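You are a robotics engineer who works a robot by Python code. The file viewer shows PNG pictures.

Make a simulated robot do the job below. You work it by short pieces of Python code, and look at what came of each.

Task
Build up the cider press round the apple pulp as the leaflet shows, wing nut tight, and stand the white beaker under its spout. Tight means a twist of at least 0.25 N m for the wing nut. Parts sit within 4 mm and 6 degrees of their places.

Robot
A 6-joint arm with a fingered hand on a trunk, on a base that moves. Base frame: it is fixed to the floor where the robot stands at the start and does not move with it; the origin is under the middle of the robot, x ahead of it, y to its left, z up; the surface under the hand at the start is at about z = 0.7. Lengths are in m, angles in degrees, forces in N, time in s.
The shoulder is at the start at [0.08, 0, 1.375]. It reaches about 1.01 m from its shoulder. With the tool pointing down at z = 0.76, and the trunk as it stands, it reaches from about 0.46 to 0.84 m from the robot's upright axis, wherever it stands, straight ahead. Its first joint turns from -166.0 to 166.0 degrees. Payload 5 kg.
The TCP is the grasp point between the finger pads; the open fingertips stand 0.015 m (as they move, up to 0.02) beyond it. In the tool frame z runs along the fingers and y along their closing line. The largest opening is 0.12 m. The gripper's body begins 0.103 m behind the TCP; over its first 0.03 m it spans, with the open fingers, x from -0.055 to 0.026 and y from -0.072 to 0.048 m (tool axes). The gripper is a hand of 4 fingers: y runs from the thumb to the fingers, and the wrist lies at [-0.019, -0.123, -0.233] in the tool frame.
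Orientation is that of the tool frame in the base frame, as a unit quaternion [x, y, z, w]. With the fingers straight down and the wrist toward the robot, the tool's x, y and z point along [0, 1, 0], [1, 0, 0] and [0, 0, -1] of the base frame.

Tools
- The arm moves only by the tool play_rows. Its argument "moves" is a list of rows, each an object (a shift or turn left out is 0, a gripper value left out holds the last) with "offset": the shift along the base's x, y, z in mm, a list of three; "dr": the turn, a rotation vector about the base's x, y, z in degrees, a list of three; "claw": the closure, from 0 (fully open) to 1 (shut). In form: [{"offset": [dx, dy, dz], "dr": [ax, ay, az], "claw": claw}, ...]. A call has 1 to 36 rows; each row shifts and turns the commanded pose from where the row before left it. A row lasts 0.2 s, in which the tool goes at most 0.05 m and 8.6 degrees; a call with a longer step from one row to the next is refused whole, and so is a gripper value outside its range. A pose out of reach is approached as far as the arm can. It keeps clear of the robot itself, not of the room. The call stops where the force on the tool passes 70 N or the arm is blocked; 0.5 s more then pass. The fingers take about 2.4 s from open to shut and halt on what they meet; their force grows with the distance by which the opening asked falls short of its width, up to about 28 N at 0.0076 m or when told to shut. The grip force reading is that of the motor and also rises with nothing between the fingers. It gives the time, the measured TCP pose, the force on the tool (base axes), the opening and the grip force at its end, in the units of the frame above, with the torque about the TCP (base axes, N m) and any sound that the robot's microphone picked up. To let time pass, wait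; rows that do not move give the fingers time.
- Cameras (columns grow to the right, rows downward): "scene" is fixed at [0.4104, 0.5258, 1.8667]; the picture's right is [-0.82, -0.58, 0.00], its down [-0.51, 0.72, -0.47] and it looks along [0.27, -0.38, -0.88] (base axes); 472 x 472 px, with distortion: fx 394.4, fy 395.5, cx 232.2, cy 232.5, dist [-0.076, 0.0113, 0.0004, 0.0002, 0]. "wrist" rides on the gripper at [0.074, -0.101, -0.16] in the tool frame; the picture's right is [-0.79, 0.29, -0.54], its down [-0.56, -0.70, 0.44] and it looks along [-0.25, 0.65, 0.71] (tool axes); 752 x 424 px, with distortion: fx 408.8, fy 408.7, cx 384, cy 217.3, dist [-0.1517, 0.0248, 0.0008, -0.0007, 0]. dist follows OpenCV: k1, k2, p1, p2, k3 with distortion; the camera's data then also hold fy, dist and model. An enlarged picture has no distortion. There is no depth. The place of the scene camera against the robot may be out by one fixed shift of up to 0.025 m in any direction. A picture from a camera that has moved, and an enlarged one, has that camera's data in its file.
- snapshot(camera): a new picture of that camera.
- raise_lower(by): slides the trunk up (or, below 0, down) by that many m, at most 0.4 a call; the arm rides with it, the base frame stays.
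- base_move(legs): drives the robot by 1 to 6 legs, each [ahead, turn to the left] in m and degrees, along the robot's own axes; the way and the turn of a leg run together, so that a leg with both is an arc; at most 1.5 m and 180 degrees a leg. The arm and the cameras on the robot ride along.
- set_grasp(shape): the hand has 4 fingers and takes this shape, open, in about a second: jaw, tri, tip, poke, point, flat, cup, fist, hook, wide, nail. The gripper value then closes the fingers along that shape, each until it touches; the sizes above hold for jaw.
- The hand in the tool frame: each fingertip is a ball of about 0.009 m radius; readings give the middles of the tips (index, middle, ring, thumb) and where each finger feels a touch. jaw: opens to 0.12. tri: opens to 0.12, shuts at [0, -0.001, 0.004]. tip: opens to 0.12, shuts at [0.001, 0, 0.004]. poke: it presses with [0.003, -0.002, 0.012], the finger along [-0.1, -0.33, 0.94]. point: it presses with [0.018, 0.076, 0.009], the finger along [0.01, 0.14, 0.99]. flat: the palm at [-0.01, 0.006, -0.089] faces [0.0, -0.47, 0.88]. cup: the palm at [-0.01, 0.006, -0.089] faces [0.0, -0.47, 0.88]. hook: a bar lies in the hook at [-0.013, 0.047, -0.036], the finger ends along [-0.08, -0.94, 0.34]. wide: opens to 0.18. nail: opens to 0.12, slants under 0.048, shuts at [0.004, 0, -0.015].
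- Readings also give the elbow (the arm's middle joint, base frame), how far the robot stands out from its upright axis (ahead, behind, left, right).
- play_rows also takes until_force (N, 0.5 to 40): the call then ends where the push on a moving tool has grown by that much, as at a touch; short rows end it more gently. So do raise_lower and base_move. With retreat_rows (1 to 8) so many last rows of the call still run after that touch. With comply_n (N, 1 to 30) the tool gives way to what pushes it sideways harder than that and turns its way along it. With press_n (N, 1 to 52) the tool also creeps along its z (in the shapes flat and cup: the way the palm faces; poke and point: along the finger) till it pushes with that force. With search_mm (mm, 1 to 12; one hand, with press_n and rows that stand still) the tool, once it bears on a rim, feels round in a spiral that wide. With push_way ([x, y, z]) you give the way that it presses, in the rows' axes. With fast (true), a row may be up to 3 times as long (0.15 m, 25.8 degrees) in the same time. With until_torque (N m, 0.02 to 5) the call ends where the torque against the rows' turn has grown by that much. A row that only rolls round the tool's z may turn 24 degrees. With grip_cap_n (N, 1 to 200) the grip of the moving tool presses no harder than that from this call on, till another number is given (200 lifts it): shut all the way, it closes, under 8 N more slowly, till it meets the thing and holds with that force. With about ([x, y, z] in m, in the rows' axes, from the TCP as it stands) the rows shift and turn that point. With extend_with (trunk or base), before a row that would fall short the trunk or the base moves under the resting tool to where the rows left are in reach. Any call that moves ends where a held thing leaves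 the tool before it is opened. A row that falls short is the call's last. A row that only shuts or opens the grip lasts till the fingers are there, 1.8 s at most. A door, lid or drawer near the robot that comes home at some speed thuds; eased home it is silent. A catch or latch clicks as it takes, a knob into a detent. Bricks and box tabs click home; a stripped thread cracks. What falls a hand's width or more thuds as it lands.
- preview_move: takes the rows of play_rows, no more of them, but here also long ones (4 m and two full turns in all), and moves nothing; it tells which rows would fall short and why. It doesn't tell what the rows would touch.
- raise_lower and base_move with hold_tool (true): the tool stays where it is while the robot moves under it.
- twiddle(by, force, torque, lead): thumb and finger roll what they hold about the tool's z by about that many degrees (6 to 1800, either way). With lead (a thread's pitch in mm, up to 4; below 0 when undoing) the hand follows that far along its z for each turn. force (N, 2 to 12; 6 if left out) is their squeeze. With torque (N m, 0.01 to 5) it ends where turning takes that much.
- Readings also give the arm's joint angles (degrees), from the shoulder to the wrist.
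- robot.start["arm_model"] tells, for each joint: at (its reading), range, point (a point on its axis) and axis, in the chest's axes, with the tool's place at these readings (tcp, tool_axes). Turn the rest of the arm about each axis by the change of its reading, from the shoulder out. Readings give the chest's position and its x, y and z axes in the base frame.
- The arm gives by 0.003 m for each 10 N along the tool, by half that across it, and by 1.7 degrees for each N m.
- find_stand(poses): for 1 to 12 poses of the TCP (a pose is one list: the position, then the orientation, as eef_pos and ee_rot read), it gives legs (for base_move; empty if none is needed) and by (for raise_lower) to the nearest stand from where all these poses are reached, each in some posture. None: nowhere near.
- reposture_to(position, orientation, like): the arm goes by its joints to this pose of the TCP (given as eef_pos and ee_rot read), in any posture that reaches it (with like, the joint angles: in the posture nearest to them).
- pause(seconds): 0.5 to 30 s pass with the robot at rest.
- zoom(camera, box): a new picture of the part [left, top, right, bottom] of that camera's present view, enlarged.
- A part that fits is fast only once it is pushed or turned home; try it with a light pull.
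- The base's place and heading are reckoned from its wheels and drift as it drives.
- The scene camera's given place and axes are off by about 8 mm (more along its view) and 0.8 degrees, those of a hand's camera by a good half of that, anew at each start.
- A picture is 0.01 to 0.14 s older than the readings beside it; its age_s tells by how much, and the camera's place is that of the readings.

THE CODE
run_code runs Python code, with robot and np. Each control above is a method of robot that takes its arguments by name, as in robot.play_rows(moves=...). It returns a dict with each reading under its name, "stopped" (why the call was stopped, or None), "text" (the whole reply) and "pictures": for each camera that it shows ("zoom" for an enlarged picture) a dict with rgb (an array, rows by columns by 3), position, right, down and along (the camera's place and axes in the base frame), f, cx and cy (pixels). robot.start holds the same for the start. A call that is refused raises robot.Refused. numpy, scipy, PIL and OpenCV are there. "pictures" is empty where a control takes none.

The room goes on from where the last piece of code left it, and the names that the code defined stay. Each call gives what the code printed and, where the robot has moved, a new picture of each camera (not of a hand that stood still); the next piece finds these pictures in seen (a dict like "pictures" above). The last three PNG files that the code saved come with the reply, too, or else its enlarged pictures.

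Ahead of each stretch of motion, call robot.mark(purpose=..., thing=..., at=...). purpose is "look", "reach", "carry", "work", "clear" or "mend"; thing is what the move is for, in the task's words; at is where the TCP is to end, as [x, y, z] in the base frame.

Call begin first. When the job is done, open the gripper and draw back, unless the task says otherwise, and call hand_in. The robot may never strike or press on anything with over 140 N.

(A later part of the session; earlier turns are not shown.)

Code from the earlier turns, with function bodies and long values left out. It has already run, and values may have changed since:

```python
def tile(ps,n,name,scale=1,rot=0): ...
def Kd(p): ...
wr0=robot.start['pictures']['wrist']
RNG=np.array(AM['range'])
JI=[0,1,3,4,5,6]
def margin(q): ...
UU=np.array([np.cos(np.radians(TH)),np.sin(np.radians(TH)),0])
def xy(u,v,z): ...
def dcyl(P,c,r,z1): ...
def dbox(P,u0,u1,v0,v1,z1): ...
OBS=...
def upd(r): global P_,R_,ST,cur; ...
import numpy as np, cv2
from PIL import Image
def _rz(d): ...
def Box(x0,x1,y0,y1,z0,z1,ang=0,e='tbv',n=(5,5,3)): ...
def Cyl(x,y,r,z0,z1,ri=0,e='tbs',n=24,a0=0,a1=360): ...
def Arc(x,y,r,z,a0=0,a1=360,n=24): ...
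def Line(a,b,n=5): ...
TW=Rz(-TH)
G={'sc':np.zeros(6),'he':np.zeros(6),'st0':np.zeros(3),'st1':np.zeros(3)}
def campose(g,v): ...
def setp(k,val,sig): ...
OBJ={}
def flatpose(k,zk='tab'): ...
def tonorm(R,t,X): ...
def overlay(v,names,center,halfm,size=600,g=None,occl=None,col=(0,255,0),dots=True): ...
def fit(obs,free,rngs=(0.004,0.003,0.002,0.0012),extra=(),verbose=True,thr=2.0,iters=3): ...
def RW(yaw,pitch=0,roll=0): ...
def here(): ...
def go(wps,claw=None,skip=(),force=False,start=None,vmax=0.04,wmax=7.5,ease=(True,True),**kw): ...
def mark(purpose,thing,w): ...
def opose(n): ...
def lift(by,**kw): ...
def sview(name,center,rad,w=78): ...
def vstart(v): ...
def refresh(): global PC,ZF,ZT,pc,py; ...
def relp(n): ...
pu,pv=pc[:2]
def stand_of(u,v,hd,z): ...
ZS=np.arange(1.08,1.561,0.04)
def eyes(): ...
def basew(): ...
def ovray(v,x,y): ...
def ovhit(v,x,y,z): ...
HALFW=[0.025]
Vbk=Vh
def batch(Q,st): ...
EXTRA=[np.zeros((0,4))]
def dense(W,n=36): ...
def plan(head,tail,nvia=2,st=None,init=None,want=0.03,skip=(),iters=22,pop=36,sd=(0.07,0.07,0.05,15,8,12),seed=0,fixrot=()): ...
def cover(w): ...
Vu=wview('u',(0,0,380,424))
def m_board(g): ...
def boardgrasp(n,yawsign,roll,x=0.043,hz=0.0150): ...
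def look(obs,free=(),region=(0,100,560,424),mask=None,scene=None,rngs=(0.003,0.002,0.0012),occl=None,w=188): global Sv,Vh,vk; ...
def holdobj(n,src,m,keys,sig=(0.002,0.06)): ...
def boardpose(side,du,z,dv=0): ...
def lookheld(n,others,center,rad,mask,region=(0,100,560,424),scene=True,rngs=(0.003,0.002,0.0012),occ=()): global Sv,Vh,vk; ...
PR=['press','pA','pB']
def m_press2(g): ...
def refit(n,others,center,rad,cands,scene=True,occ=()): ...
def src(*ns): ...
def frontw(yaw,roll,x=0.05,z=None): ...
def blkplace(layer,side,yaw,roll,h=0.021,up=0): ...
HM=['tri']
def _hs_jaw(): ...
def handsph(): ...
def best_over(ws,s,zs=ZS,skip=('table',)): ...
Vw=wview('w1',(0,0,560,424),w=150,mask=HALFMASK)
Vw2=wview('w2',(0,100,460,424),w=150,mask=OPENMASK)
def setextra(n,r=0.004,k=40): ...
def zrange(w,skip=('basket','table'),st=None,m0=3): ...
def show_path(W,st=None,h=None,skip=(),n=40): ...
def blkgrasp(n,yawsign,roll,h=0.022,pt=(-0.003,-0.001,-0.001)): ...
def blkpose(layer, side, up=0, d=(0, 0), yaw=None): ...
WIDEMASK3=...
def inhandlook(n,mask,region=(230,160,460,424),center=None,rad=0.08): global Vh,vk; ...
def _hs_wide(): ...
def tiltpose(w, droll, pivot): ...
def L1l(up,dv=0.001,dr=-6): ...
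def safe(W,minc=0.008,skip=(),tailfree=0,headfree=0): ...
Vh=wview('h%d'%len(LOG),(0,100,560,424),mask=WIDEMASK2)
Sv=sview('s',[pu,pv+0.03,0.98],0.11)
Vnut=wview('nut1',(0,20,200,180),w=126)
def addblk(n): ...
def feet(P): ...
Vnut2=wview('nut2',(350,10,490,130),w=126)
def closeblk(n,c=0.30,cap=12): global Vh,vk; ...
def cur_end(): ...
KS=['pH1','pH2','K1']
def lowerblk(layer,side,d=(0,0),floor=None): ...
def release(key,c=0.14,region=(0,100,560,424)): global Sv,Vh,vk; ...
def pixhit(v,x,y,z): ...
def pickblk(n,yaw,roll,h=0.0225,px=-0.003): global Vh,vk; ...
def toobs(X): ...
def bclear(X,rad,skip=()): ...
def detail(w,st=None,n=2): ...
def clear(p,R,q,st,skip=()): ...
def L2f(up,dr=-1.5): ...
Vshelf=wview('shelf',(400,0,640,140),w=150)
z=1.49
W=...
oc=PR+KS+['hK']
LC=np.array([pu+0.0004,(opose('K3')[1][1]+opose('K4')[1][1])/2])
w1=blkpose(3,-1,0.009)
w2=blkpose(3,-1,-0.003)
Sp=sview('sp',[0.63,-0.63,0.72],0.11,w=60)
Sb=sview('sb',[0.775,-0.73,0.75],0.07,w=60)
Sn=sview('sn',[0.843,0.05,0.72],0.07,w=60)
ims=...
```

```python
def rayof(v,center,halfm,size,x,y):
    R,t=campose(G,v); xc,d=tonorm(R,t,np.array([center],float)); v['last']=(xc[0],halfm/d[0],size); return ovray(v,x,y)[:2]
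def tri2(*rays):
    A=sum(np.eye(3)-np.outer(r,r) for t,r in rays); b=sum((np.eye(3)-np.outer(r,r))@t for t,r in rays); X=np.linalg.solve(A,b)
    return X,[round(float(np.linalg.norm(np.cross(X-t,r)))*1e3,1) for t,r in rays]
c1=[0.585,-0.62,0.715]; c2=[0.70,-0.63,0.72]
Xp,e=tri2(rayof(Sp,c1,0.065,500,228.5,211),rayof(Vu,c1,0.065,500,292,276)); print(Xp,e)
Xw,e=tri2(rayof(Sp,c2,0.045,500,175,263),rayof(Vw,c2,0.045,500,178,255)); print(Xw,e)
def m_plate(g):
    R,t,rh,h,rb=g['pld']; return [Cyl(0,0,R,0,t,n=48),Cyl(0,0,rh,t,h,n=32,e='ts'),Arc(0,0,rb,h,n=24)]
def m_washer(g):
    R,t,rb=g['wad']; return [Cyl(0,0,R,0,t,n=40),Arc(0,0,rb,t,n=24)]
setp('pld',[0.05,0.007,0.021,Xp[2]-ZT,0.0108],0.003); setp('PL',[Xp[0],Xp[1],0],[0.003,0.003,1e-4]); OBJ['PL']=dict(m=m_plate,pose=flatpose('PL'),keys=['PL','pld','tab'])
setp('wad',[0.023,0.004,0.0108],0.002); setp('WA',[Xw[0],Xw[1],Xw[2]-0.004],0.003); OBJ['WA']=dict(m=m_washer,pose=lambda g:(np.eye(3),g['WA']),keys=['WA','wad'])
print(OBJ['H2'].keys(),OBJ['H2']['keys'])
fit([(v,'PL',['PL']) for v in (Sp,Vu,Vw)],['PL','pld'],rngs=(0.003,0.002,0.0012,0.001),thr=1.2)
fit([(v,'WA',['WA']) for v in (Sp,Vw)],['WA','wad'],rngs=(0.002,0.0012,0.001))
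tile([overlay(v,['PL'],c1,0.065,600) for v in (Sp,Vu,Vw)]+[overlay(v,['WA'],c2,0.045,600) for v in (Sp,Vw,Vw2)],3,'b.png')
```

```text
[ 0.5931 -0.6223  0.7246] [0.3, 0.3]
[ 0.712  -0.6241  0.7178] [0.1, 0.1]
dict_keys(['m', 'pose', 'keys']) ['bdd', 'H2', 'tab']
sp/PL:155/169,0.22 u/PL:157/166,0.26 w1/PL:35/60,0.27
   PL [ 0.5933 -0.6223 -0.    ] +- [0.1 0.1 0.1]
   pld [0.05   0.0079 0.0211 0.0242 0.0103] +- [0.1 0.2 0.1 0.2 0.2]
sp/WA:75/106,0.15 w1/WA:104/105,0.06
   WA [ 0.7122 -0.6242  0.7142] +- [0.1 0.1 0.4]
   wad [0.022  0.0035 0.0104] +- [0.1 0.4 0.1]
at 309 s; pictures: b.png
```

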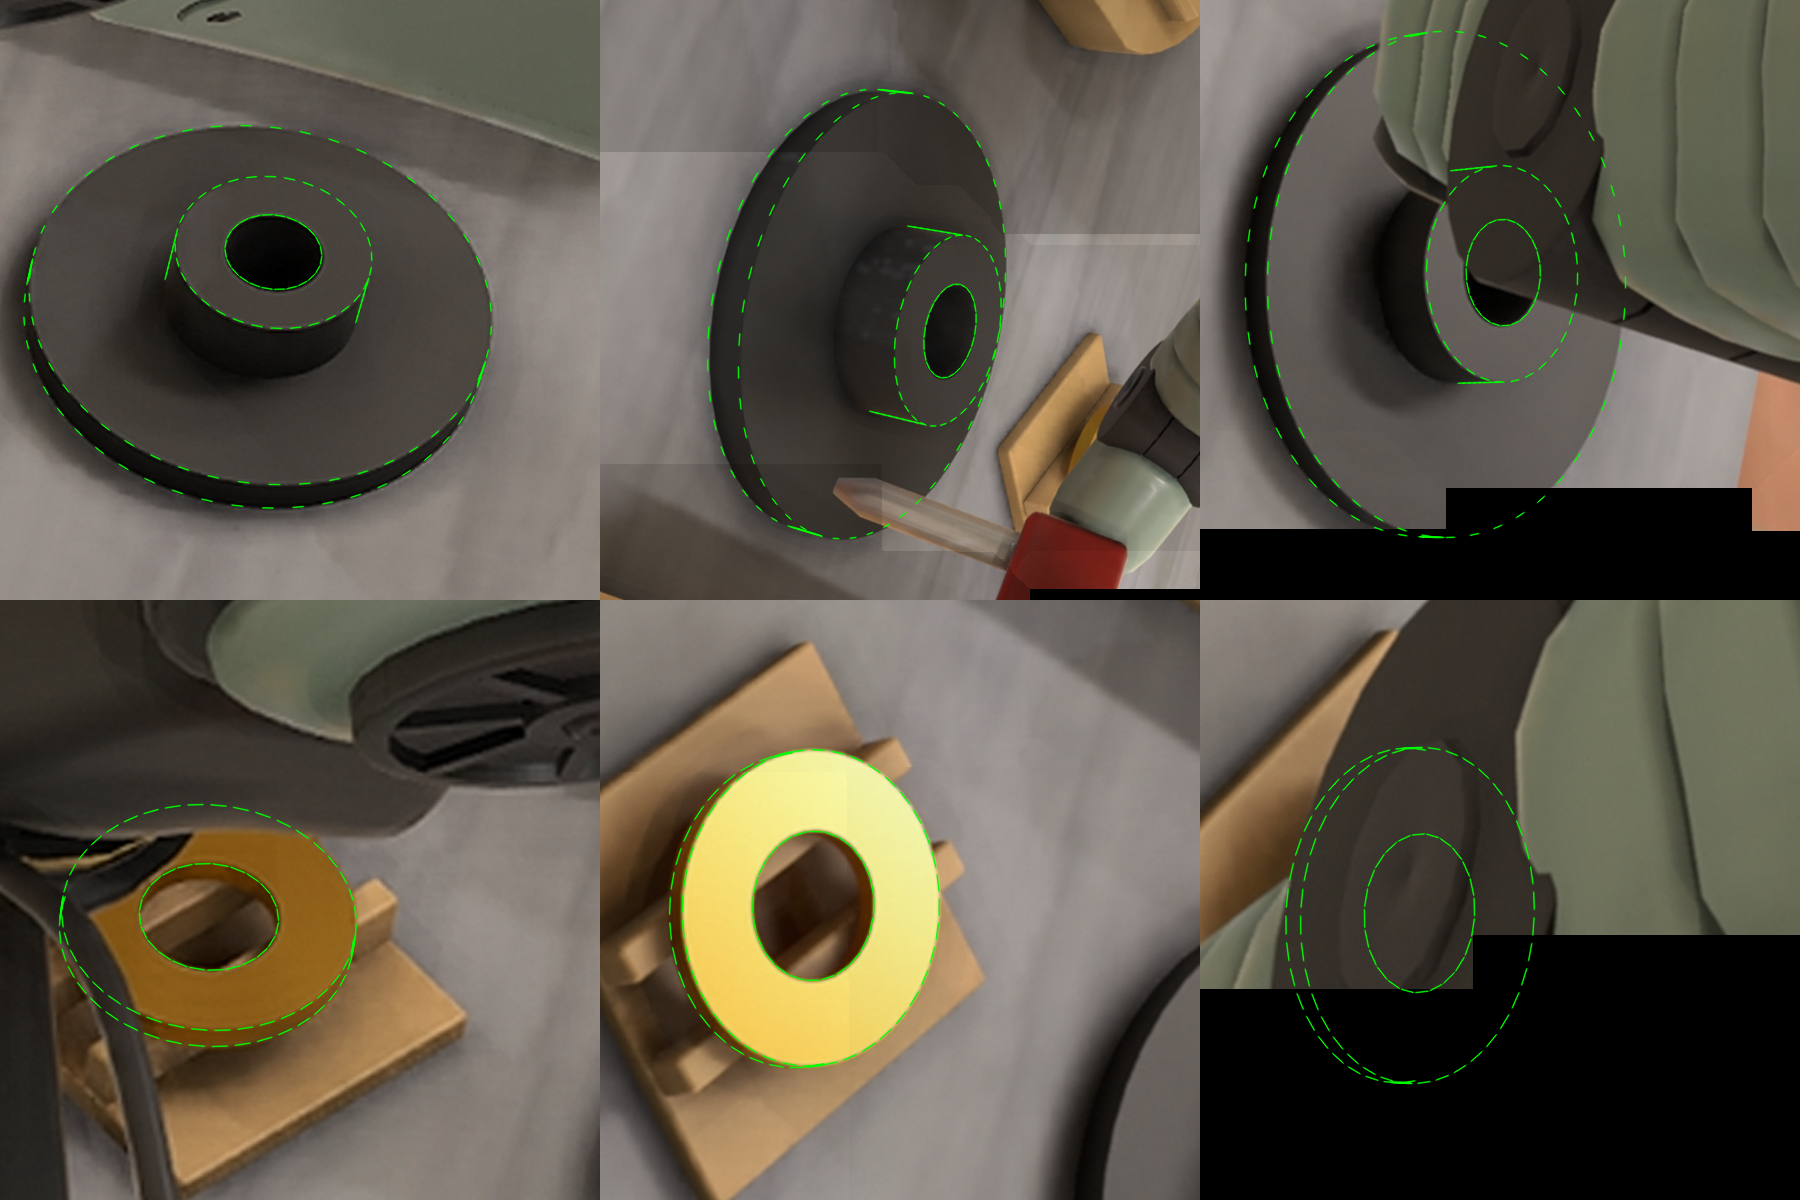

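```python
c3=[0.843,0.05,0.72]; c4=[0.775,-0.73,0.75]
tile([overlay(v,[],c3,0.07,600) for v in (Sn,Vnut,Vnut2)]+[overlay(v,[],c4,0.08,600) for v in (Sb,Vw,Vw2)],3,'b.png')
```

```text
at 309 s; pictures: b.png
```

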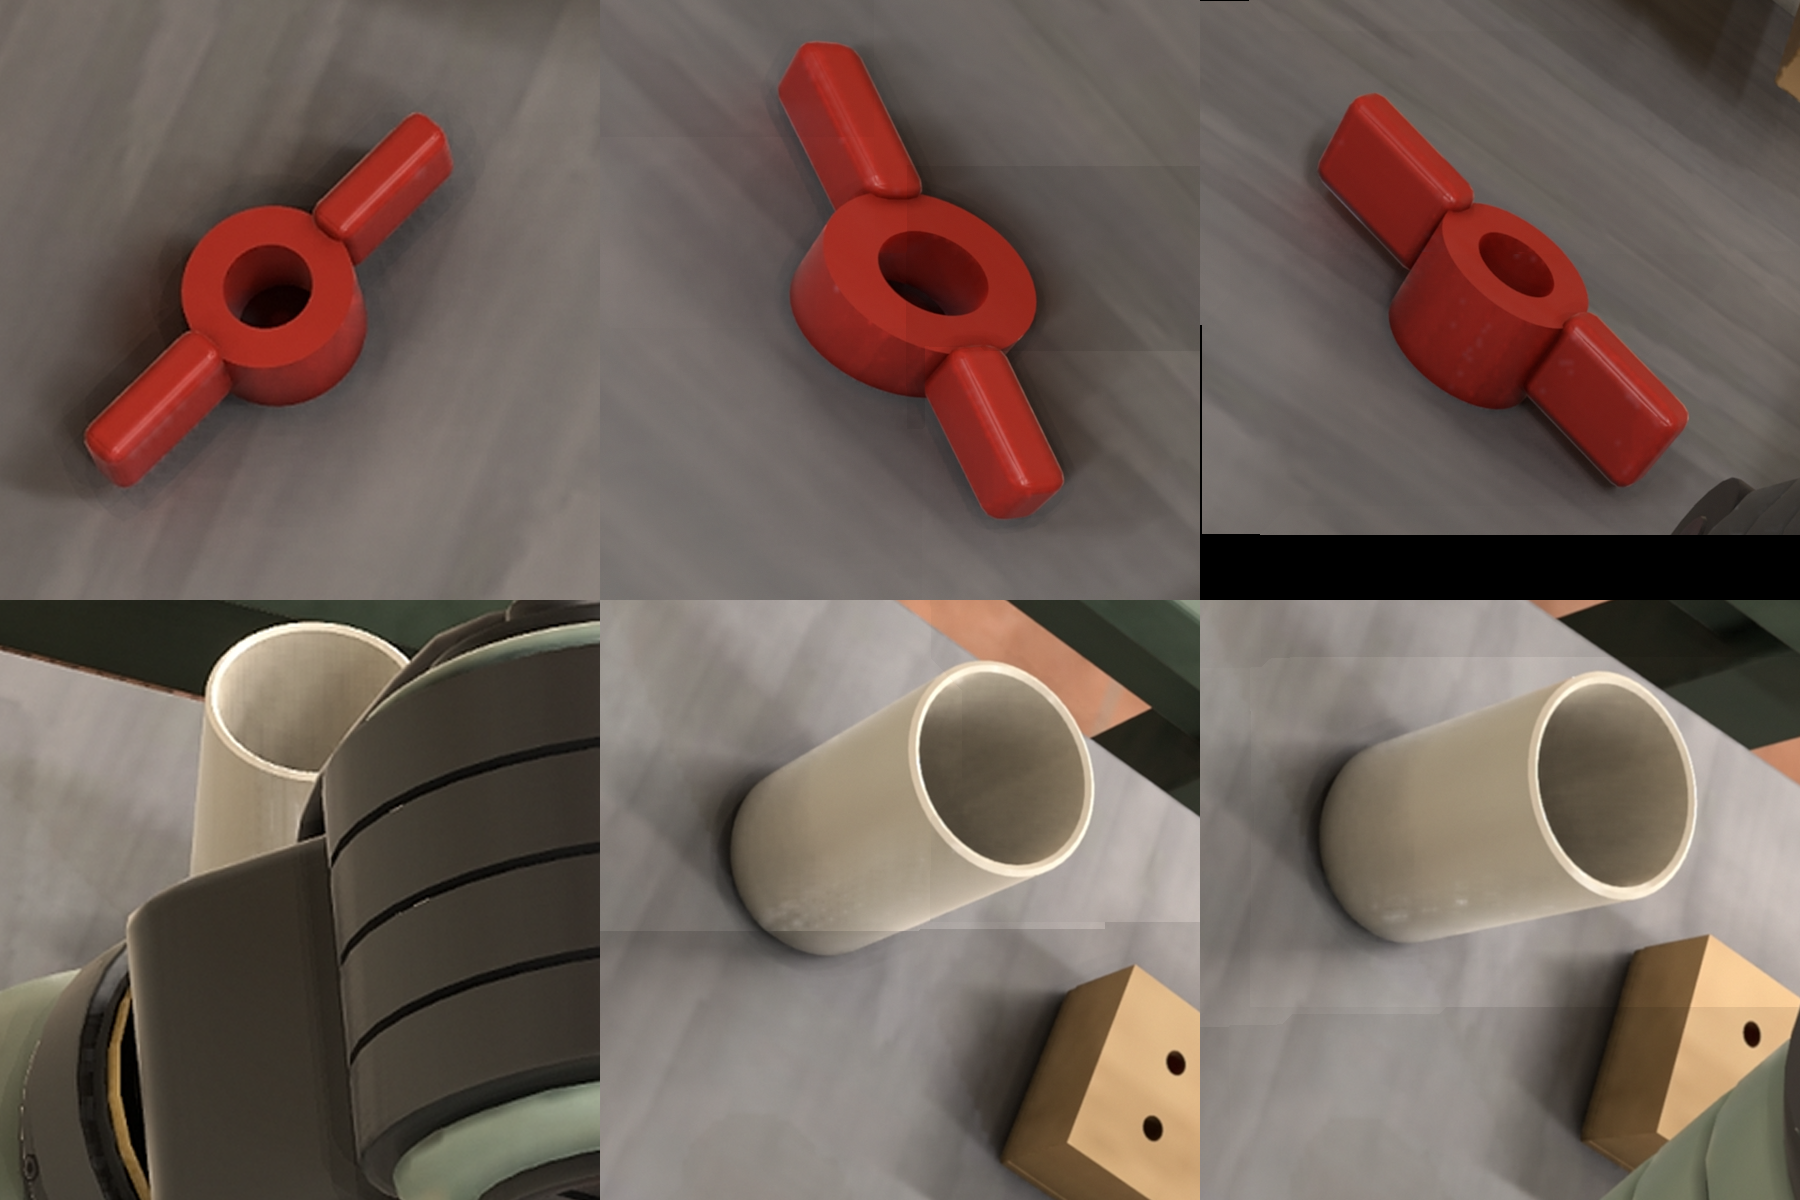

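```python
Xn,e=tri2(rayof(Sn,c3,0.07,600,268,286),rayof(Vnut,c3,0.07,600,333,273),rayof(Vnut2,c3,0.07,600,316,265)); print(Xn,e)
Xt,e=tri2(rayof(Sn,c3,0.07,600,425,122),rayof(Vnut,c3,0.07,600,425,465),rayof(Vnut2,c3,0.07,600,478,412)); print(Xt,e,np.linalg.norm(Xt[:2]-Xn[:2]),np.degrees(np.arctan2(*(Xt-Xn)[1::-1])))
Xb,e=tri2(rayof(Sb,c4,0.08,600,315,101),rayof(Vw,c4,0.08,600,401,169),rayof(Vw2,c4,0.08,600,413,185)); print(Xb,e)
def m_nut(g):
    r,h,rb,L,w,z0,z1=g['nud']; b=0.0009
    P=[Cyl(0,0,r,0,h,n=32),Arc(0,0,rb,h,n=24)]
    for s in (1,-1): P+=[Box(min(s*(r-0.001),s*L),max(s*(r-0.001),s*L),-w,w,z0,z1,e='',n=(5,2,4))]
    for s in (1,-1):
        for y in (w-b,-w+b):
            for z in (z0+b,z1-b): P+=[Line([s*(r+0.003),y,z],[s*(L-0.003),y,z],6)]
            P+=[Line([s*(L-b),y,z0+0.003],[s*(L-b),y,z1-0.003],4)]
    return P
def m_nut(g):
    r,h,rb,L,w,z0,z1=g['nud']
    return [Cyl(0,0,r,0,h,n=32),Arc(0,0,rb,h,n=24)]+[Box(min(s*(r-0.001),s*L),max(s*(r-0.001),s*L),-w,w,z0,z1,n=(6,2,4)) for s in (1,-1)]
setp('nud',[0.02,Xn[2]-ZT,0.0103,0.055,0.005,0.008,Xt[2]-ZT],0.002); setp('NU',[Xn[0],Xn[1],np.arctan2(*(Xt-Xn)[1::-1])],[0.002,0.002,0.05]); OBJ['NU']=dict(m=m_nut,pose=flatpose('NU'),keys=['NU','nud','tab'])
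fit([(v,'NU',['NU']) for v in (Sn,Vnut,Vnut2)],['NU','nud'],rngs=(0.003,0.002,0.0012,0.001),thr=1.5)
def m_beaker(g):
    R,h,ri=g['bed']; return [Cyl(0,0,R,0,h,n=40,e='ts'),Arc(0,0,ri,h,n=32),Arc(0,0,R-0.0008,0.001,n=32)]
setp('bed',[0.029,Xb[2]-ZT,0.026],0.003); setp('BE',[Xb[0],Xb[1],0],[0.003,0.003,1e-4]); OBJ['BE']=dict(m=m_beaker,pose=flatpose('BE'),keys=['BE','bed','tab'])
fit([(v,'BE',['BE']) for v in (Sb,Vw,Vw2,Vbk)],['BE','bed'],rngs=(0.002,0.0012,0.001))
tile([overlay(v,['NU'],c3,0.07,600) for v in (Sn,Vnut,Vnut2)]+[overlay(v,['BE'],c4,0.08,600) for v in (Vbk,Vw,Vw2)],3,'b.png')
```

```text
[0.85   0.051  0.7257] [0.4, 0.4, 0.1]
[0.8297 0.004  0.7312] [1.6, 2.1, 1.4] 0.0512715838085857 -113.38700937199233
[ 0.7827 -0.7514  0.7961] [0.5, 0.7, 0.6]
sn/NU:135/139,0.41 nut1/NU:133/139,0.22 nut2/NU:130/137,0.07
   NU [ 0.8504  0.0509 -1.9467] +- [0.1 0.1 2.7]
   nud [0.0201 0.0252 0.0102 0.0538 0.0048 0.006  0.0281] +- [0.1 0.1 0.1 0.2 0.1 0.3 0.2]
sb/BE:56/97,0.14 w1/BE:85/92,0.50 w2/BE:88/92,0.19 h47/BE:57/92,0.46
   BE [ 0.7823 -0.7517 -0.    ] +- [0.1 0.1 0.1]
   bed [0.0288 0.0962 0.0257] +- [0.1 0.2 0.1]
at 309 s; pictures: b.png
```

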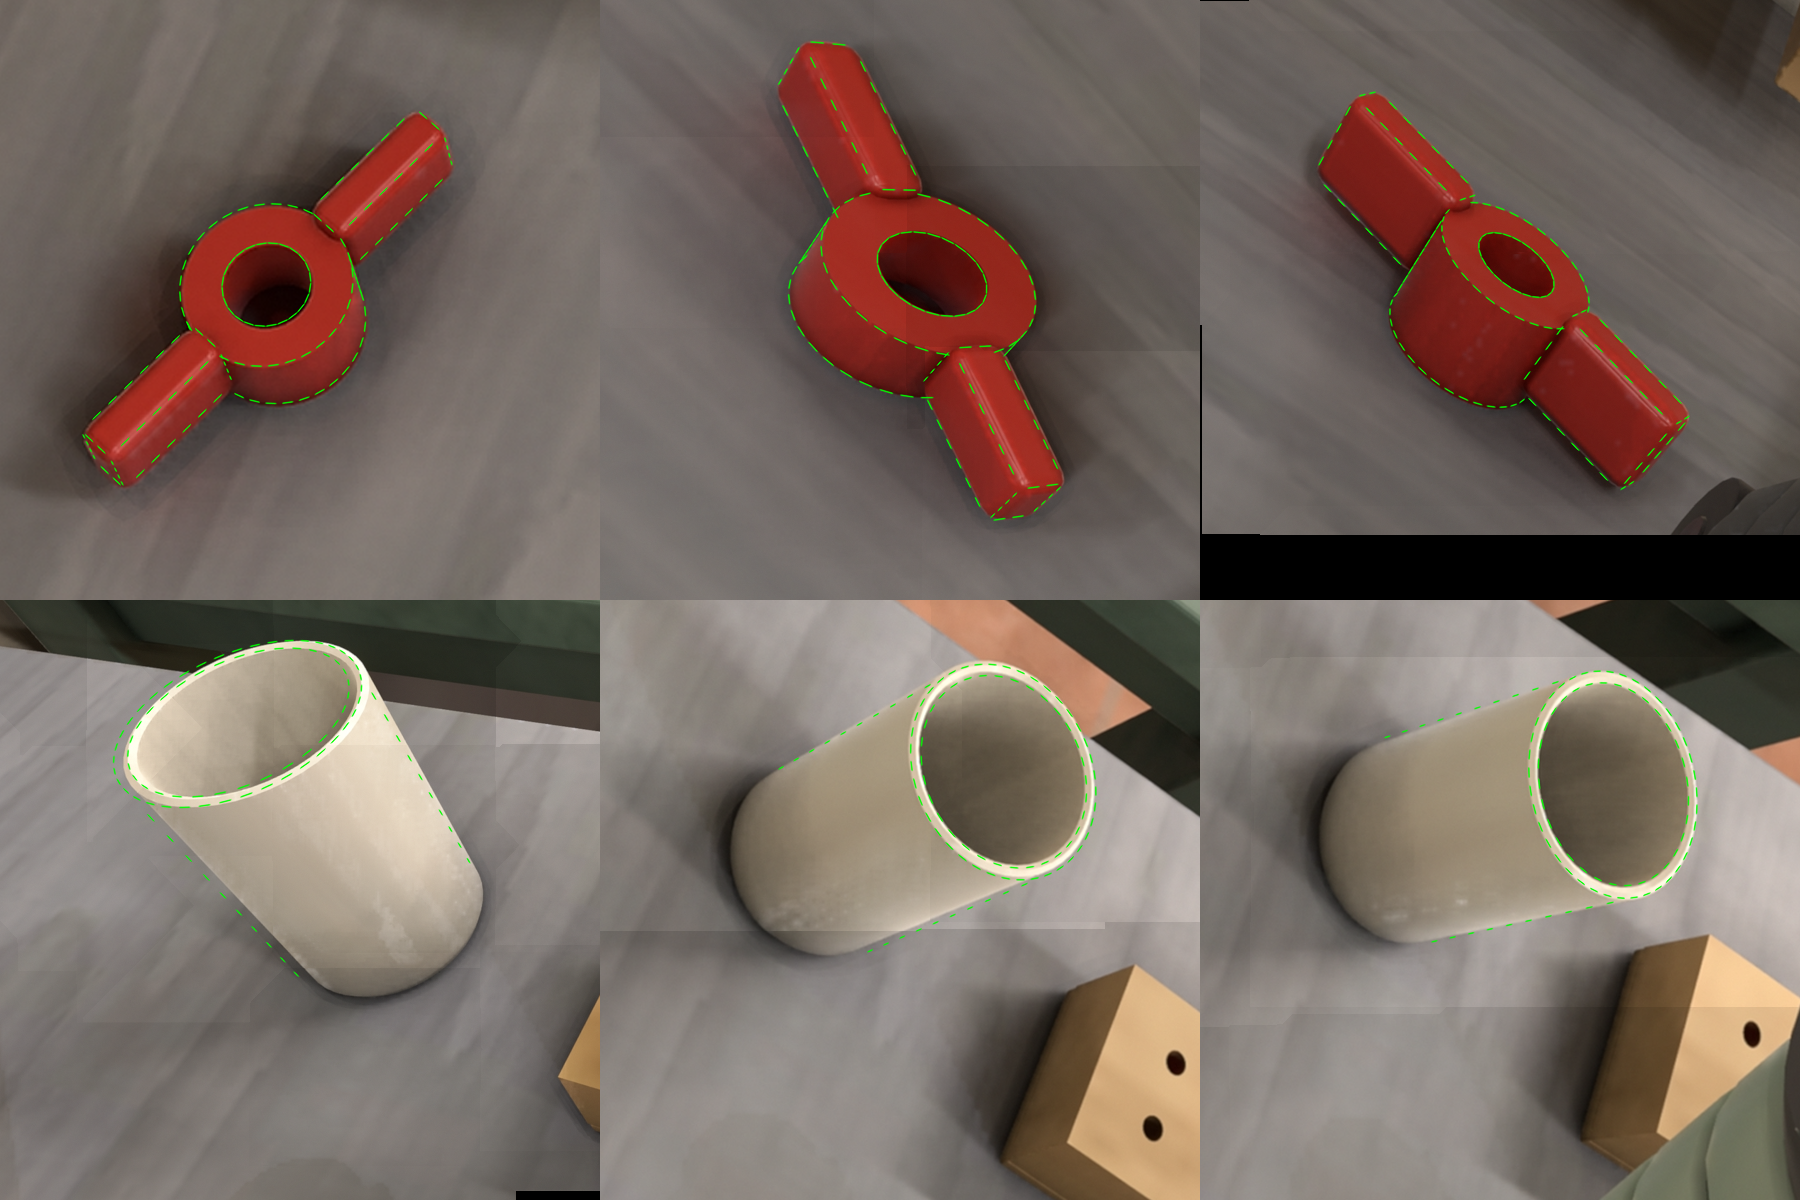

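```python
PLc=np.r_[G['PL'][:2],ZT]; WAc=G['WA'].copy(); NUc=np.r_[G['NU'][:2],ZT]; BEc=np.r_[G['BE'][:2],ZT]
OBS['plate']=lambda P:np.minimum(dcyl(P,xy(*PLc[:2],0),0.05,0.7085),dcyl(P,xy(*PLc[:2],0),0.021,0.7246))
OBS['beaker']=lambda P:dcyl(P,xy(*BEc[:2],0),0.029,0.797)
# washer stand direction
a=ovhit(Vw,*(0,0),0.7) if False else None
r1=[rayof(Vw,c2,0.045,600,x,y) for x,y in ((292,139),(8,340))]; p1,p2=[t+r*(0.7142-t[2])/r[2] for t,r in r1]; print('rail',p1,p2,np.degrees(np.arctan2(*(p1-p2)[1::-1])))
def atpt(P,yaw,pitch=0,roll=0,pt=(0,-0.0015,0.004)): return np.r_[np.array(P)-RW(yaw,pitch,roll)@pt,yaw,pitch,roll]
def feas_set(ws,s,hm,hw,skip,zs=ZS):
    HM[0]=hm; HALFW[0]=hw; M=[]
    for z in zs:
        st=stand_of(*s,z); q,over,X,rad,_,_=batch(ws,st); c,nm=bclear(X[:,:20],rad[:20]); c2,nm2=bclear(X[:,20:],rad[20:],skip)
        m=np.minimum(q[:,JI]-RNG[JI,0],RNG[JI,1]-q[:,JI]).min(1); M.append((over==0)&(m>3)&(q[:,3]>22)&(q[:,5]<-12)&(c>0.015)&(c2>0.004))
    return np.array(M)
def bar(b): return ''.join('#' if a else '.' for a in b)
yaws=np.arange(-150,151,15.)
for s in [(0.30,0.0,-90),(0.30,0.08,-90),(0.24,0.0,-90),(0.24,0.08,-90),(0.30,0.0,-45),(0.33,0.03,-20)]:
    print(s)
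    for r in (-20,-13,-6): print('  B6',r,bar(feas_set([blkgrasp('B6',0,r)],s,'wide',0.087,('table','B6'))[:,0]),' L3l',bar(feas_set([blkplace(3,1,0,r,up=0.025)],s,'wide',0.08,('K5',)).all(1)))
    print('  nut ',bar(feas_set([atpt(NUc+[0,0,0.018],-21.5)],s,'tri',0.035,('table',))[:,0]))
    M=feas_set([atpt(PLc+[0,0,0.02],y) for y in yaws],s,'tri',0.035,('table','plate')); print('  plate',bar(M.any(1)),'yaws',bar(M.any(0)))
    M=feas_set([atpt(WAc,y) for y in yaws],s,'tri',0.035,('table',)); print('  wash ',bar(M.any(1)),'yaws',bar(M.any(0)))
    M=feas_set([atpt([pu,pv,1.125],y) for y in yaws],s,'tri',0.03,('spindle',)); print('  top  ',bar(M.any(1)),'yaws',bar(M[-1]))
```

```text
rail [ 0.7074 -0.6527  0.7142] [ 0.7397 -0.6076  0.7142] -125.62501884832331
(0.3, 0.0, -90)
  B6 -20 .............  L3l ..........###
  B6 -13 .............  L3l ..........###
  B6 -6 .............  L3l ..........###
  nut  ..##########.
  plate ###########.. yaws ##############.......
  wash  #########.... yaws ##############.......
  top   ...........## yaws ......#######........
(0.3, 0.08, -90)
  B6 -20 .............  L3l .........####
  B6 -13 .............  L3l ........#####
  B6 -6 .............  L3l .........####
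  nut  ..##########.
  plate #########.... yaws #############........
  wash  #######...... yaws .##########..........
  top   ..........### yaws .....########........
(0.24, 0.0, -90)
  B6 -20 .............  L3l ........#####
  B6 -13 .............  L3l ........#####
  B6 -6 .............  L3l ........#####
  nut  ..#########..
  plate ###########.. yaws ##############.......
  wash  ########..... yaws .############........
  top   ..........### yaws .....#########.......
(0.24, 0.08, -90)
  B6 -20 .............  L3l .......######
  B6 -13 .............  L3l ........#####
  B6 -6 .............  L3l ........#####
  nut  ..#########..
  plate #########.... yaws ############.........
  wash  ######....... yaws ..########...........
  top   ..........### yaws .....#########.......
(0.3, 0.0, -45)
  B6 -20 .............  L3l ............#
  B6 -13 .............  L3l ............#
  B6 -6 .............  L3l ...........##
  nut  ...##########
  plate ###########.. yaws ##############.......
  wash  ##########... yaws ##############.......
  top   ............# yaws ......#...###........
(0.33, 0.03, -20)
  B6 -20 .............  L3l .............
  B6 -13 .............  L3l .............
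  B6 -6 .............  L3l ............#
  nut  ...##########
  plate ##########... yaws #############........
  wash  #########.... yaws ...#########.........
  top   ............# yaws ..........##.........
at 309 s; pictures: none, as the robot has not moved
```

```python
HM[0]='wide'; HALFW[0]=0.087
def bestdet(w,s,skip=('table','B6'),zs=np.arange(1.08,1.561,0.02)):
    best=(-99,)
    for z in zs:
        st=stand_of(*s,z); q,ov=batch([w],st)[:2]
        if ov[0]>0 or margin(q[0])<3 or q[0,3]<22 or q[0,5]>-12: continue
        d=[x for x in detail(w,st,8) if x[1] not in skip]
        if d[0][0]>best[0]: best=(d[0][0],round(float(z),2),d[:3])
    return best
for s in [(0.30,0.0,-90),(0.30,0.08,-90),(0.30,0.15,-90),(0.30,0.05,0),(0.36,0.05,0),(0.285,-0.469,-20.6)]:
    print(s)
    for r in (-20,-10,0,8): print('  ',r,bestdet(blkgrasp('B6',0,r),s))
```

```text
(0.3, 0.0, -90)
   -20 (-37.5, 1.12, [(-37.5, 'basket', -13), (-33.4, 'tray', -17), (-18.4, 'feet', -17)])
   -10 (-40.0, 1.32, [(-40.0, 'K3', -13), (-36.6, 'K4', -14), (-36.1, 'basket', -12)])
   0 (-62.2, 1.32, [(-62.2, 'K3', -13), (-47.4, 'K1', -12), (-47.4, 'K4', -14)])
   8 (-68.2, 1.3, [(-68.2, 'K1', -12), (-65.3, 'K4', -14), (-58.9, 'K3', -13)])
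(0.3, 0.08, -90)
   -20 (-19.4, 1.12, [(-19.4, 'upL', -13), (-14.3, 'tray', -15), (-14.2, 'basket', -13)])
   -10 (-32.9, 1.3, [(-32.9, 'upL', -13), (-29.7, 'basket', -12), (-20.7, 'K3', -12)])
   0 (-51.8, 1.28, [(-51.8, 'basket', -12), (-45.7, 'K3', -13), (-41.7, 'upL', -13)])
   8 (-60.8, 1.26, [(-60.8, 'K3', -13), (-60.0, 'basket', -12), (-56.6, 'K4', -14)])
(0.3, 0.15, -90)
   -20 (-12.4, 1.28, [(-12.4, 'upL', -13), (-11.5, 'leaf', -3), (8.4, 'basket', -12)])
   -10 (-23.1, 1.08, [(-23.1, 'basket', -13), (-18.9, 'upL', -13), (-17.6, 'tray', -14)])
   0 (-51.6, 1.12, [(-51.6, 'basket', -13), (-43.0, 'upL', -13), (-33.8, 'K3', -12)])
   8 (-62.5, 1.22, [(-62.5, 'basket', -12), (-51.0, 'K3', -13), (-47.9, 'upL', -13)])
(0.3, 0.05, 0)
   -20 (-11.5, 1.38, [(-11.5, 'leaf', -3), (-7.9, 'upL', -13), (9.9, 'basket', -12)])
   -10 (-4.5, 1.4, [(-4.5, 'basket', -12), (-4.3, 'K3', -12), (-2.7, 'upL', -13)])
   0 (-27.9, 1.38, [(-27.9, 'K3', -12), (-26.7, 'basket', -12), (-16.2, 'K1', -12)])
   8 (-51.1, 1.36, [(-51.1, 'K3', -13), (-42.4, 'K1', -12), (-39.3, 'basket', -12)])
(0.36, 0.05, 0)
   -20 (-11.5, 1.22, [(-11.5, 'leaf', -3), (-11.5, 'upL', -13), (-2.5, 'tray', -14)])
   -10 (1.4, 1.46, [(1.4, 'K3', -12), (6.4, 'leaf', -3), (6.8, 'basket', -12)])
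   0 (-14.3, 1.46, [(-14.3, 'K3', -12), (-5.8, 'basket', -11), (-2.5, 'K1', -12)])
   8 (-32.2, 1.44, [(-32.2, 'K3', -13), (-25.4, 'K1', -12), (-20.5, 'basket', -11)])
(0.285, -0.469, -20.6)
   -20 (-74.2, 1.12, [(-74.2, 'basket', -13), (-71.3, 'K4', -15), (-69.8, 'K5', -14)])
   -10 (-73.1, 1.2, [(-73.1, 'K5', -13), (-72.5, 'K2', -13), (-67.9, 'basket', -12)])
   0 (-69.2, 1.26, [(-69.2, 'K3', -13), (-53.6, 'basket', -12), (-52.7, 'K5', -12)])
   8 (-49.6, 1.3, [(-49.6, 'K3', -13), (-44.1, 'K2', -12), (-43.7, 'K5', -12)])
at 309 s; pictures: none, as the robot has not moved
```

```python
HM[0]='wide'; HALFW[0]=0.087
for s in [(0.33,0.10,0),(0.33,0.10,30),(0.36,0.08,0),(0.36,0.08,30),(0.39,0.06,20),(0.28,0.14,30),(0.28,0.14,0),(0.24,0.17,20)]:
    print(s)
    for r in (-13,-8,-3): print('  ',r,bestdet(blkgrasp('B6',0,r),s,zs=np.arange(1.2,1.561,0.02)))
HM[0]='jaw'; HALFW[0]=0.034; s=(0.285,-0.469,-20.6); R6,t6=opose('B6')
print('side')
for off in (-0.035,0.035):
  for pit in (5,10,15):
    print(off,pit,[(r,)+bestdet(atpt(t6+R6@[off,0,0.017],87.5,pit,r),s)[:2] for r in (-30,-20,-10,0)])
```

```text
(0.33, 0.1, 0)
   -13 (3.0, 1.42, [(3.0, 'leaf', -3), (14.1, 'upL', -13), (15.3, 'basket', -12)])
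   -8 (4.1, 1.42, [(4.1, 'K3', -12), (8.2, 'basket', -12), (8.4, 'leaf', -3)])
   -3 (-9.4, 1.4, [(-9.4, 'K3', -12), (-9.0, 'basket', -12), (-2.6, 'upL', -13)])
(0.33, 0.1, 30)
   -13 (3.0, 1.38, [(3.0, 'leaf', -3), (8.1, 'upL', -13), (15.7, 'basket', -12)])
   -8 (4.5, 1.38, [(4.5, 'upL', -13), (6.1, 'basket', -12), (8.4, 'leaf', -3)])
   -3 (-11.4, 1.36, [(-11.4, 'upL', -13), (-9.8, 'basket', -12), (-3.4, 'K3', -12)])
(0.36, 0.08, 0)
   -13 (3.0, 1.44, [(3.0, 'leaf', -3), (7.4, 'upL', -13), (11.0, 'basket', -12)])
   -8 (5.0, 1.46, [(5.0, 'K3', -12), (8.4, 'leaf', -3), (11.5, 'basket', -11)])
   -3 (-9.3, 1.44, [(-9.3, 'K3', -12), (-3.7, 'basket', -12), (6.5, 'K1', -12)])
(0.36, 0.08, 30)
   -13 (3.0, 1.42, [(3.0, 'leaf', -3), (12.8, 'upL', -13), (17.3, 'basket', -12)])
   -8 (8.4, 1.42, [(8.4, 'basket', -12), (8.4, 'leaf', -3), (9.3, 'K3', -12)])
   -3 (-2.2, 1.42, [(-2.2, 'K3', -12), (1.8, 'basket', -11), (11.9, 'K1', -11)])
(0.39, 0.06, 20)
   -13 (3.0, 1.44, [(3.0, 'leaf', -3), (3.3, 'upL', -13), (10.9, 'basket', -12)])
   -8 (8.4, 1.48, [(8.4, 'leaf', -3), (10.2, 'K3', -12), (15.4, 'basket', -11)])
   -3 (-4.5, 1.46, [(-4.5, 'K3', -12), (1.1, 'basket', -11), (10.5, 'K1', -11)])
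(0.28, 0.14, 30)
   -13 (0.3, 1.28, [(0.3, 'upL', -13), (3.0, 'leaf', -3), (14.0, 'basket', -12)])
   -8 (-9.3, 1.28, [(-9.3, 'upL', -13), (1.3, 'basket', -12), (8.4, 'leaf', -3)])
   -3 (-24.1, 1.26, [(-24.1, 'upL', -13), (-13.4, 'basket', -12), (-1.4, 'K3', -12)])
(0.28, 0.14, 0)
   -13 (3.0, 1.34, [(3.0, 'leaf', -3), (3.3, 'upL', -13), (11.8, 'basket', -12)])
   -8 (-14.1, 1.32, [(-14.1, 'upL', -13), (-4.2, 'basket', -12), (6.2, 'K3', -12)])
   -3 (-13.7, 1.32, [(-13.7, 'upL', -13), (-13.0, 'basket', -12), (-7.3, 'K3', -12)])
(0.24, 0.17, 20)
   -13 (-0.8, 1.2, [(-0.8, 'upL', -13), (3.0, 'leaf', -3), (13.9, 'basket', -12)])
   -8 (-99,)
   -3 (-99,)
side
-0.035 5 [(-30, -18.8, 1.16), (-20, -10.1, 1.32), (-10, -10.2, 1.24), (0, 0.2, 1.12)]
-0.035 10 [(-30, -12.1, 1.18), (-20, -7.9, 1.14), (-10, 1.9, 1.16), (0, 12.1, 1.12)]
-0.035 15 [(-30, -8.4, 1.2), (-20, 2.3, 1.2), (-10, 13.5, 1.16), (0, 23.0, 1.1)]
0.035 5 [(-30, -8.7, 1.12), (-20, 0.0, 1.08), (-10, -99), (0, -99)]
0.035 10 [(-30, -0.2, 1.16), (-20, 9.2, 1.18), (-10, -99), (0, -99)]
0.035 15 [(-30, 10.3, 1.18), (-20, 18.4, 1.18), (-10, -99), (0, -99)]
at 309 s; pictures: none, as the robot has not moved
```

```python
q,ov,X,rad,_,_=batch([here()],ST); Xw=toobs(X[0])@TW.T; cen=Xw[7]
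Sa=sview('sa',cen,0.28,w=100); im=overlay(Sa,[],cen,0.28,1000)
xc,half,size=Sa['last']; R,t=campose(G,Sa)
for P,r in zip(Xw[:20],rad[:20]):
    xn,d=tonorm(R,t,P[None]); c=(xn[0]-xc+half)/(2*half)*size; cv2.circle(im,tuple(np.round(c).astype(int)),int(r/d[0]/(2*half)*size),(0,255,0),1,cv2.LINE_AA); cv2.circle(im,tuple(np.round(c).astype(int)),2,(255,0,0),-1)
Image.fromarray(im).save('a.png')
c5=[1.02,-0.05,0.83]; Ss=sview('ss',c5,0.16,w=78)
tile([overlay(v,['B6'],c5,0.16,700) for v in (Ss,Vh,Vshelf)],3,'b.png')
```

```text
at 309 s; pictures: a.png
```

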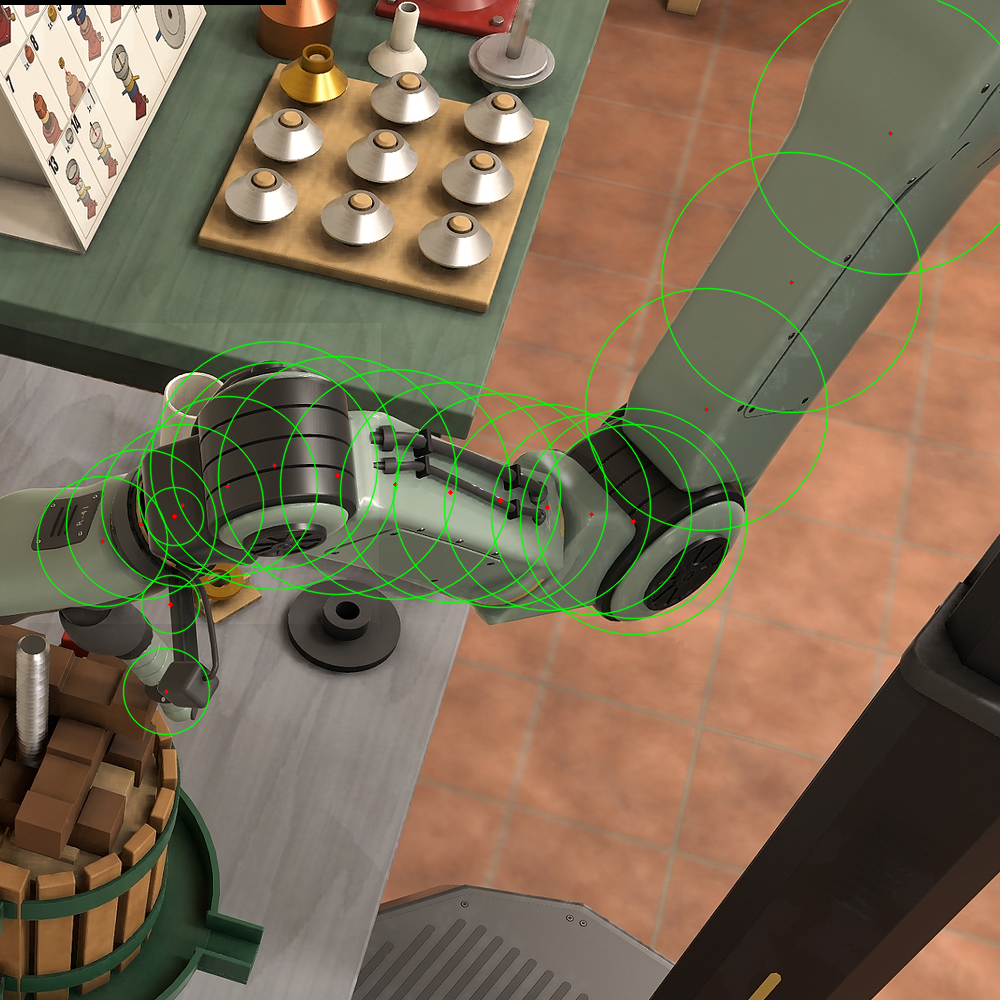

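```python
tile([overlay(v,['B6'],c5,0.16,700) for v in (Ss,Vh,Vshelf)],3,'c.png')
HM[0]='jaw'; HALFW[0]=0.034
def bestset(C,s,skip=('table','B6'),zs=np.arange(1.08,1.561,0.04)):
    C=np.array(C); best=np.full(len(C),-1.0); bz=np.zeros(len(C))
    for z in zs:
        st=stand_of(*s,z); q,over,X,rad,_,_=batch(C,st); c,nm=bclear(X[:,:17],rad[:17]); c2,nm2=bclear(X[:,17:],rad[17:],skip)
        m=np.minimum(q[:,JI]-RNG[JI,0],RNG[JI,1]-q[:,JI]).min(1); v=np.where((over==0)&(m>3)&(q[:,3]>22)&(q[:,5]<-12),np.minimum(c,c2+0.02),-1); bz=np.where(v>best,z,bz); best=np.maximum(best,v)
    return best,bz
for pit in (0,8):
  C=[atpt(t6+R6@[off,0,0.017],87.5,pit,r) for off in (-0.03,0.03) for r in (-30,-20,-10,0,8)]
  for s in [(0.285,-0.469,-20.6),(0.33,-0.485,-20.6),(0.36,-0.47,-30),(0.36,-0.47,-60),(0.40,-0.45,-45),(0.40,-0.45,-80),(0.32,-0.50,-60),(0.26,-0.55,-40)]:
    b,bz=bestset(C,s); print(pit,s,np.round(b*1e3).astype(int),bz[b.argmax()])
```

```text
0 (0.285, -0.469, -20.6) [  -24   -20   -12   -12 -1000   -15   -11 -1000 -1000 -1000] 1.1600000000000001
0 (0.33, -0.485, -20.6) [  -21     2    -7     0     2    -1    -1     3 -1000 -1000] 1.1600000000000001
0 (0.36, -0.47, -30) [  -19    15     1    18     4    14     3    13     5 -1000] 1.2800000000000002
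0 (0.36, -0.47, -60) [  -16    -7     9    13    12    -5    11    14 -1000 -1000] 1.12
0 (0.4, -0.45, -45) [ -6   2  11  26   7  -2  36  17   9 -19] 1.3600000000000003
0 (0.4, -0.45, -80) [   -6     4    22    16    10     2    18    16 -1000 -1000] 1.3200000000000003
0 (0.32, -0.5, -60) [  -15    -8     2 -1000 -1000    -1    10 -1000 -1000 -1000] 1.08
0 (0.26, -0.55, -40) [  -16    -7 -1000 -1000 -1000 -1000 -1000 -1000 -1000 -1000] 1.08
8 (0.285, -0.469, -20.6) [  -19   -12    -2     7 -1000    -4     2 -1000 -1000 -1000] 1.12
8 (0.33, -0.485, -20.6) [  -10     6     8    21    20     7    13    21 -1000 -1000] 1.2000000000000002
8 (0.36, -0.47, -30) [   -8     1    12    25    22     8    28    24    15 -1000] 1.3200000000000003
8 (0.36, -0.47, -60) [   -5     5    18    29    30    13    22    31 -1000 -1000] 1.12
8 (0.4, -0.45, -45) [  2   9  19  32  36  10  39  27  15 -17] 1.3600000000000003
8 (0.4, -0.45, -80) [   -6     9    25    27    28    12    24    29    15 -1000] 1.2000000000000002
8 (0.32, -0.5, -60) [   -4     8    21 -1000 -1000    17    26 -1000 -1000 -1000] 1.12
8 (0.26, -0.55, -40) [   -2    11 -1000 -1000 -1000 -1000 -1000 -1000 -1000 -1000] 1.12
at 309 s; pictures: none, as the robot has not moved
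```

```python
tile([overlay(v,['B6'],c5,0.16,650) for v in (Ss,Vh,Vshelf)],3,'c.png')
```

```text
at 309 s; pictures: c.png
```

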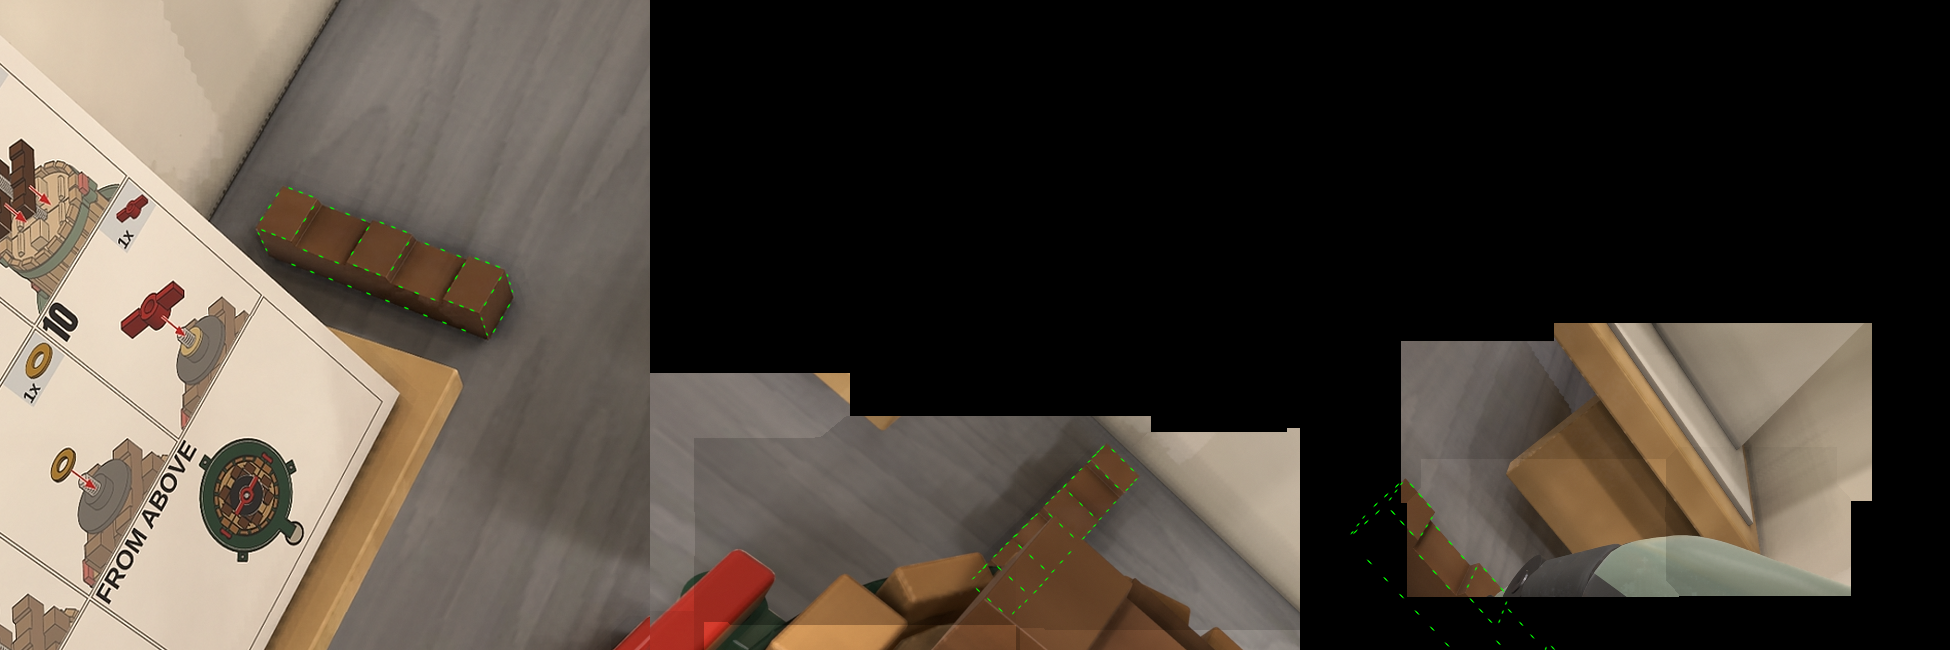

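```python
def pixray(v,x,y):
    K,d=Kd(wr0); xn=cv2.undistortPointsIter(np.array([[[x,y]]],float),K,d,None,None,(3,50,1e-9))[0,0]; R,t=campose(G,v); r=R@np.r_[xn,1]; return t,r/np.linalg.norm(r)
print('ledge',tri2(rayof(Ss,c5,0.16,650,459,371),pixray(Vh,204,97)))
print('leaflet',tri2(rayof(Ss,c5,0.16,650,399,393),pixray(Vh,201,67)))
t,r=rayof(Ss,c5,0.16,650,0,37); print([np.round(t+r*(v-t[1])/r[1],3) for v in (-0.04,-0.03)])
```

```text
ledge (array([ 0.9512, -0.055 ,  0.8147]), [1.6, 1.6])
leaflet (array([ 0.9699, -0.0299,  0.8257]), [0.4, 0.4])
[array([ 1.117, -0.04 ,  1.031]), array([ 1.104, -0.03 ,  1.05 ])]
at 309 s; pictures: none, as the robot has not moved
```

```python
OBS['leaf']=lambda P:np.minimum(dbox(P,0.949,1.2,-0.057,0.42,0.818),np.maximum(dbox(P,0.966,1.2,-0.033,0.39,1.09),((P[:,2]-0.826)*0.515-(P@UU-0.968)*0.857)))
HM[0]='jaw'; HALFW[0]=0.034
C=[atpt(t6+R6@[-0.031,0,0.018],87.5,pit,r) for pit in (4,) for r in (-10,-5,0,5)]
print('       v:',np.round(np.arange(-0.58,-0.419,0.02),2))
for su in np.arange(0.36,0.50,0.02):
    row=[]
    for sv in np.arange(-0.58,-0.419,0.02):
        b,bz=bestset(C,(su-0.08,sv,0),zs=np.arange(1.08,1.5,0.02)); row.append('%3d/%.2f/%d'%(max(b.max()*1e3,-99),bz[b.argmax()],b.argmax()))
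    print('u %.2f'%su,' '.join(row))
# the column in the scene picture
im=np.array(Image.fromarray(robot.snapshot(camera='scene')['pictures']['scene']['rgb'])); b0=np.array(basew()[:2]); cc=[b0[0],b0[1],0.5]
Sc=sview('sc_',cc,0.40,w=120); im=overlay(Sc,[],cc,0.40,1000); xc,half,size=Sc['last']; R,t=campose(G,Sc)
def dl(P,col):
    xn,d=tonorm(R,t,np.array(P)); c=(xn-xc+half)/(2*half)*size; cv2.polylines(im,[np.round(c).astype(np.int32)],False,col,1,cv2.LINE_AA)
dl([[*b0,z] for z in (0,0.9)],(255,0,0)); Rb=_rz(basew()[2])
for z in (0.2,0.3,0.7):
    dl([np.r_[b0,z]+Rb@p for p in ([-0.1,0,0],[0.1,0,0],[0,0,0],[0,0.1,0],[0,-0.1,0])],(0,255,0))
a=np.radians(np.arange(0,361,10)); dl(np.c_[b0[0]+0.3*np.cos(a),b0[1]+0.3*np.sin(a),0*a+0.1],(0,255,255))
Image.fromarray(im).save('a.png')
```

```text
v: [-0.58 -0.56 -0.54 -0.52 -0.5  -0.48 -0.46 -0.44 -0.42]
u 0.36  21/1.10/1  15/1.08/1  13/1.08/2   6/1.10/2  -1/1.10/2  -8/1.26/0 -13/1.22/1 -12/1.24/1 -20/1.08/2
u 0.38  31/1.08/2  24/1.10/2  16/1.12/2  11/1.08/3   3/1.10/3   3/1.26/1  -7/1.26/1  -2/1.28/1  -7/1.32/0
u 0.40  38/1.08/3  30/1.12/3  23/1.14/3  14/1.14/3  14/1.32/0  10/1.26/2  11/1.34/0   3/1.28/2   3/1.32/1
u 0.42  41/1.12/3  33/1.18/3  26/1.20/3  27/1.34/0  25/1.32/1  22/1.36/0  21/1.34/1  11/1.34/1  11/1.38/0
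u 0.44  46/1.26/2  37/1.22/3  33/1.32/1  37/1.34/1  37/1.32/2  33/1.36/1  33/1.34/2  21/1.40/0  21/1.32/3
u 0.46  46/1.14/3  46/1.30/2  46/1.32/2  41/1.30/3  39/1.40/0  43/1.36/2  33/1.36/2  30/1.34/3  25/1.38/2
u 0.48  46/1.16/3  46/1.28/3  46/1.32/3  46/1.36/2  46/1.34/3  46/1.38/2  42/1.36/3  37/1.40/2  36/1.38/3
u 0.50  46/1.18/3  46/1.20/3  46/1.32/3  46/1.36/3  46/1.36/3  46/1.38/3  46/1.42/2  46/1.40/3  38/1.40/3
at 309 s; pictures: a.png
```

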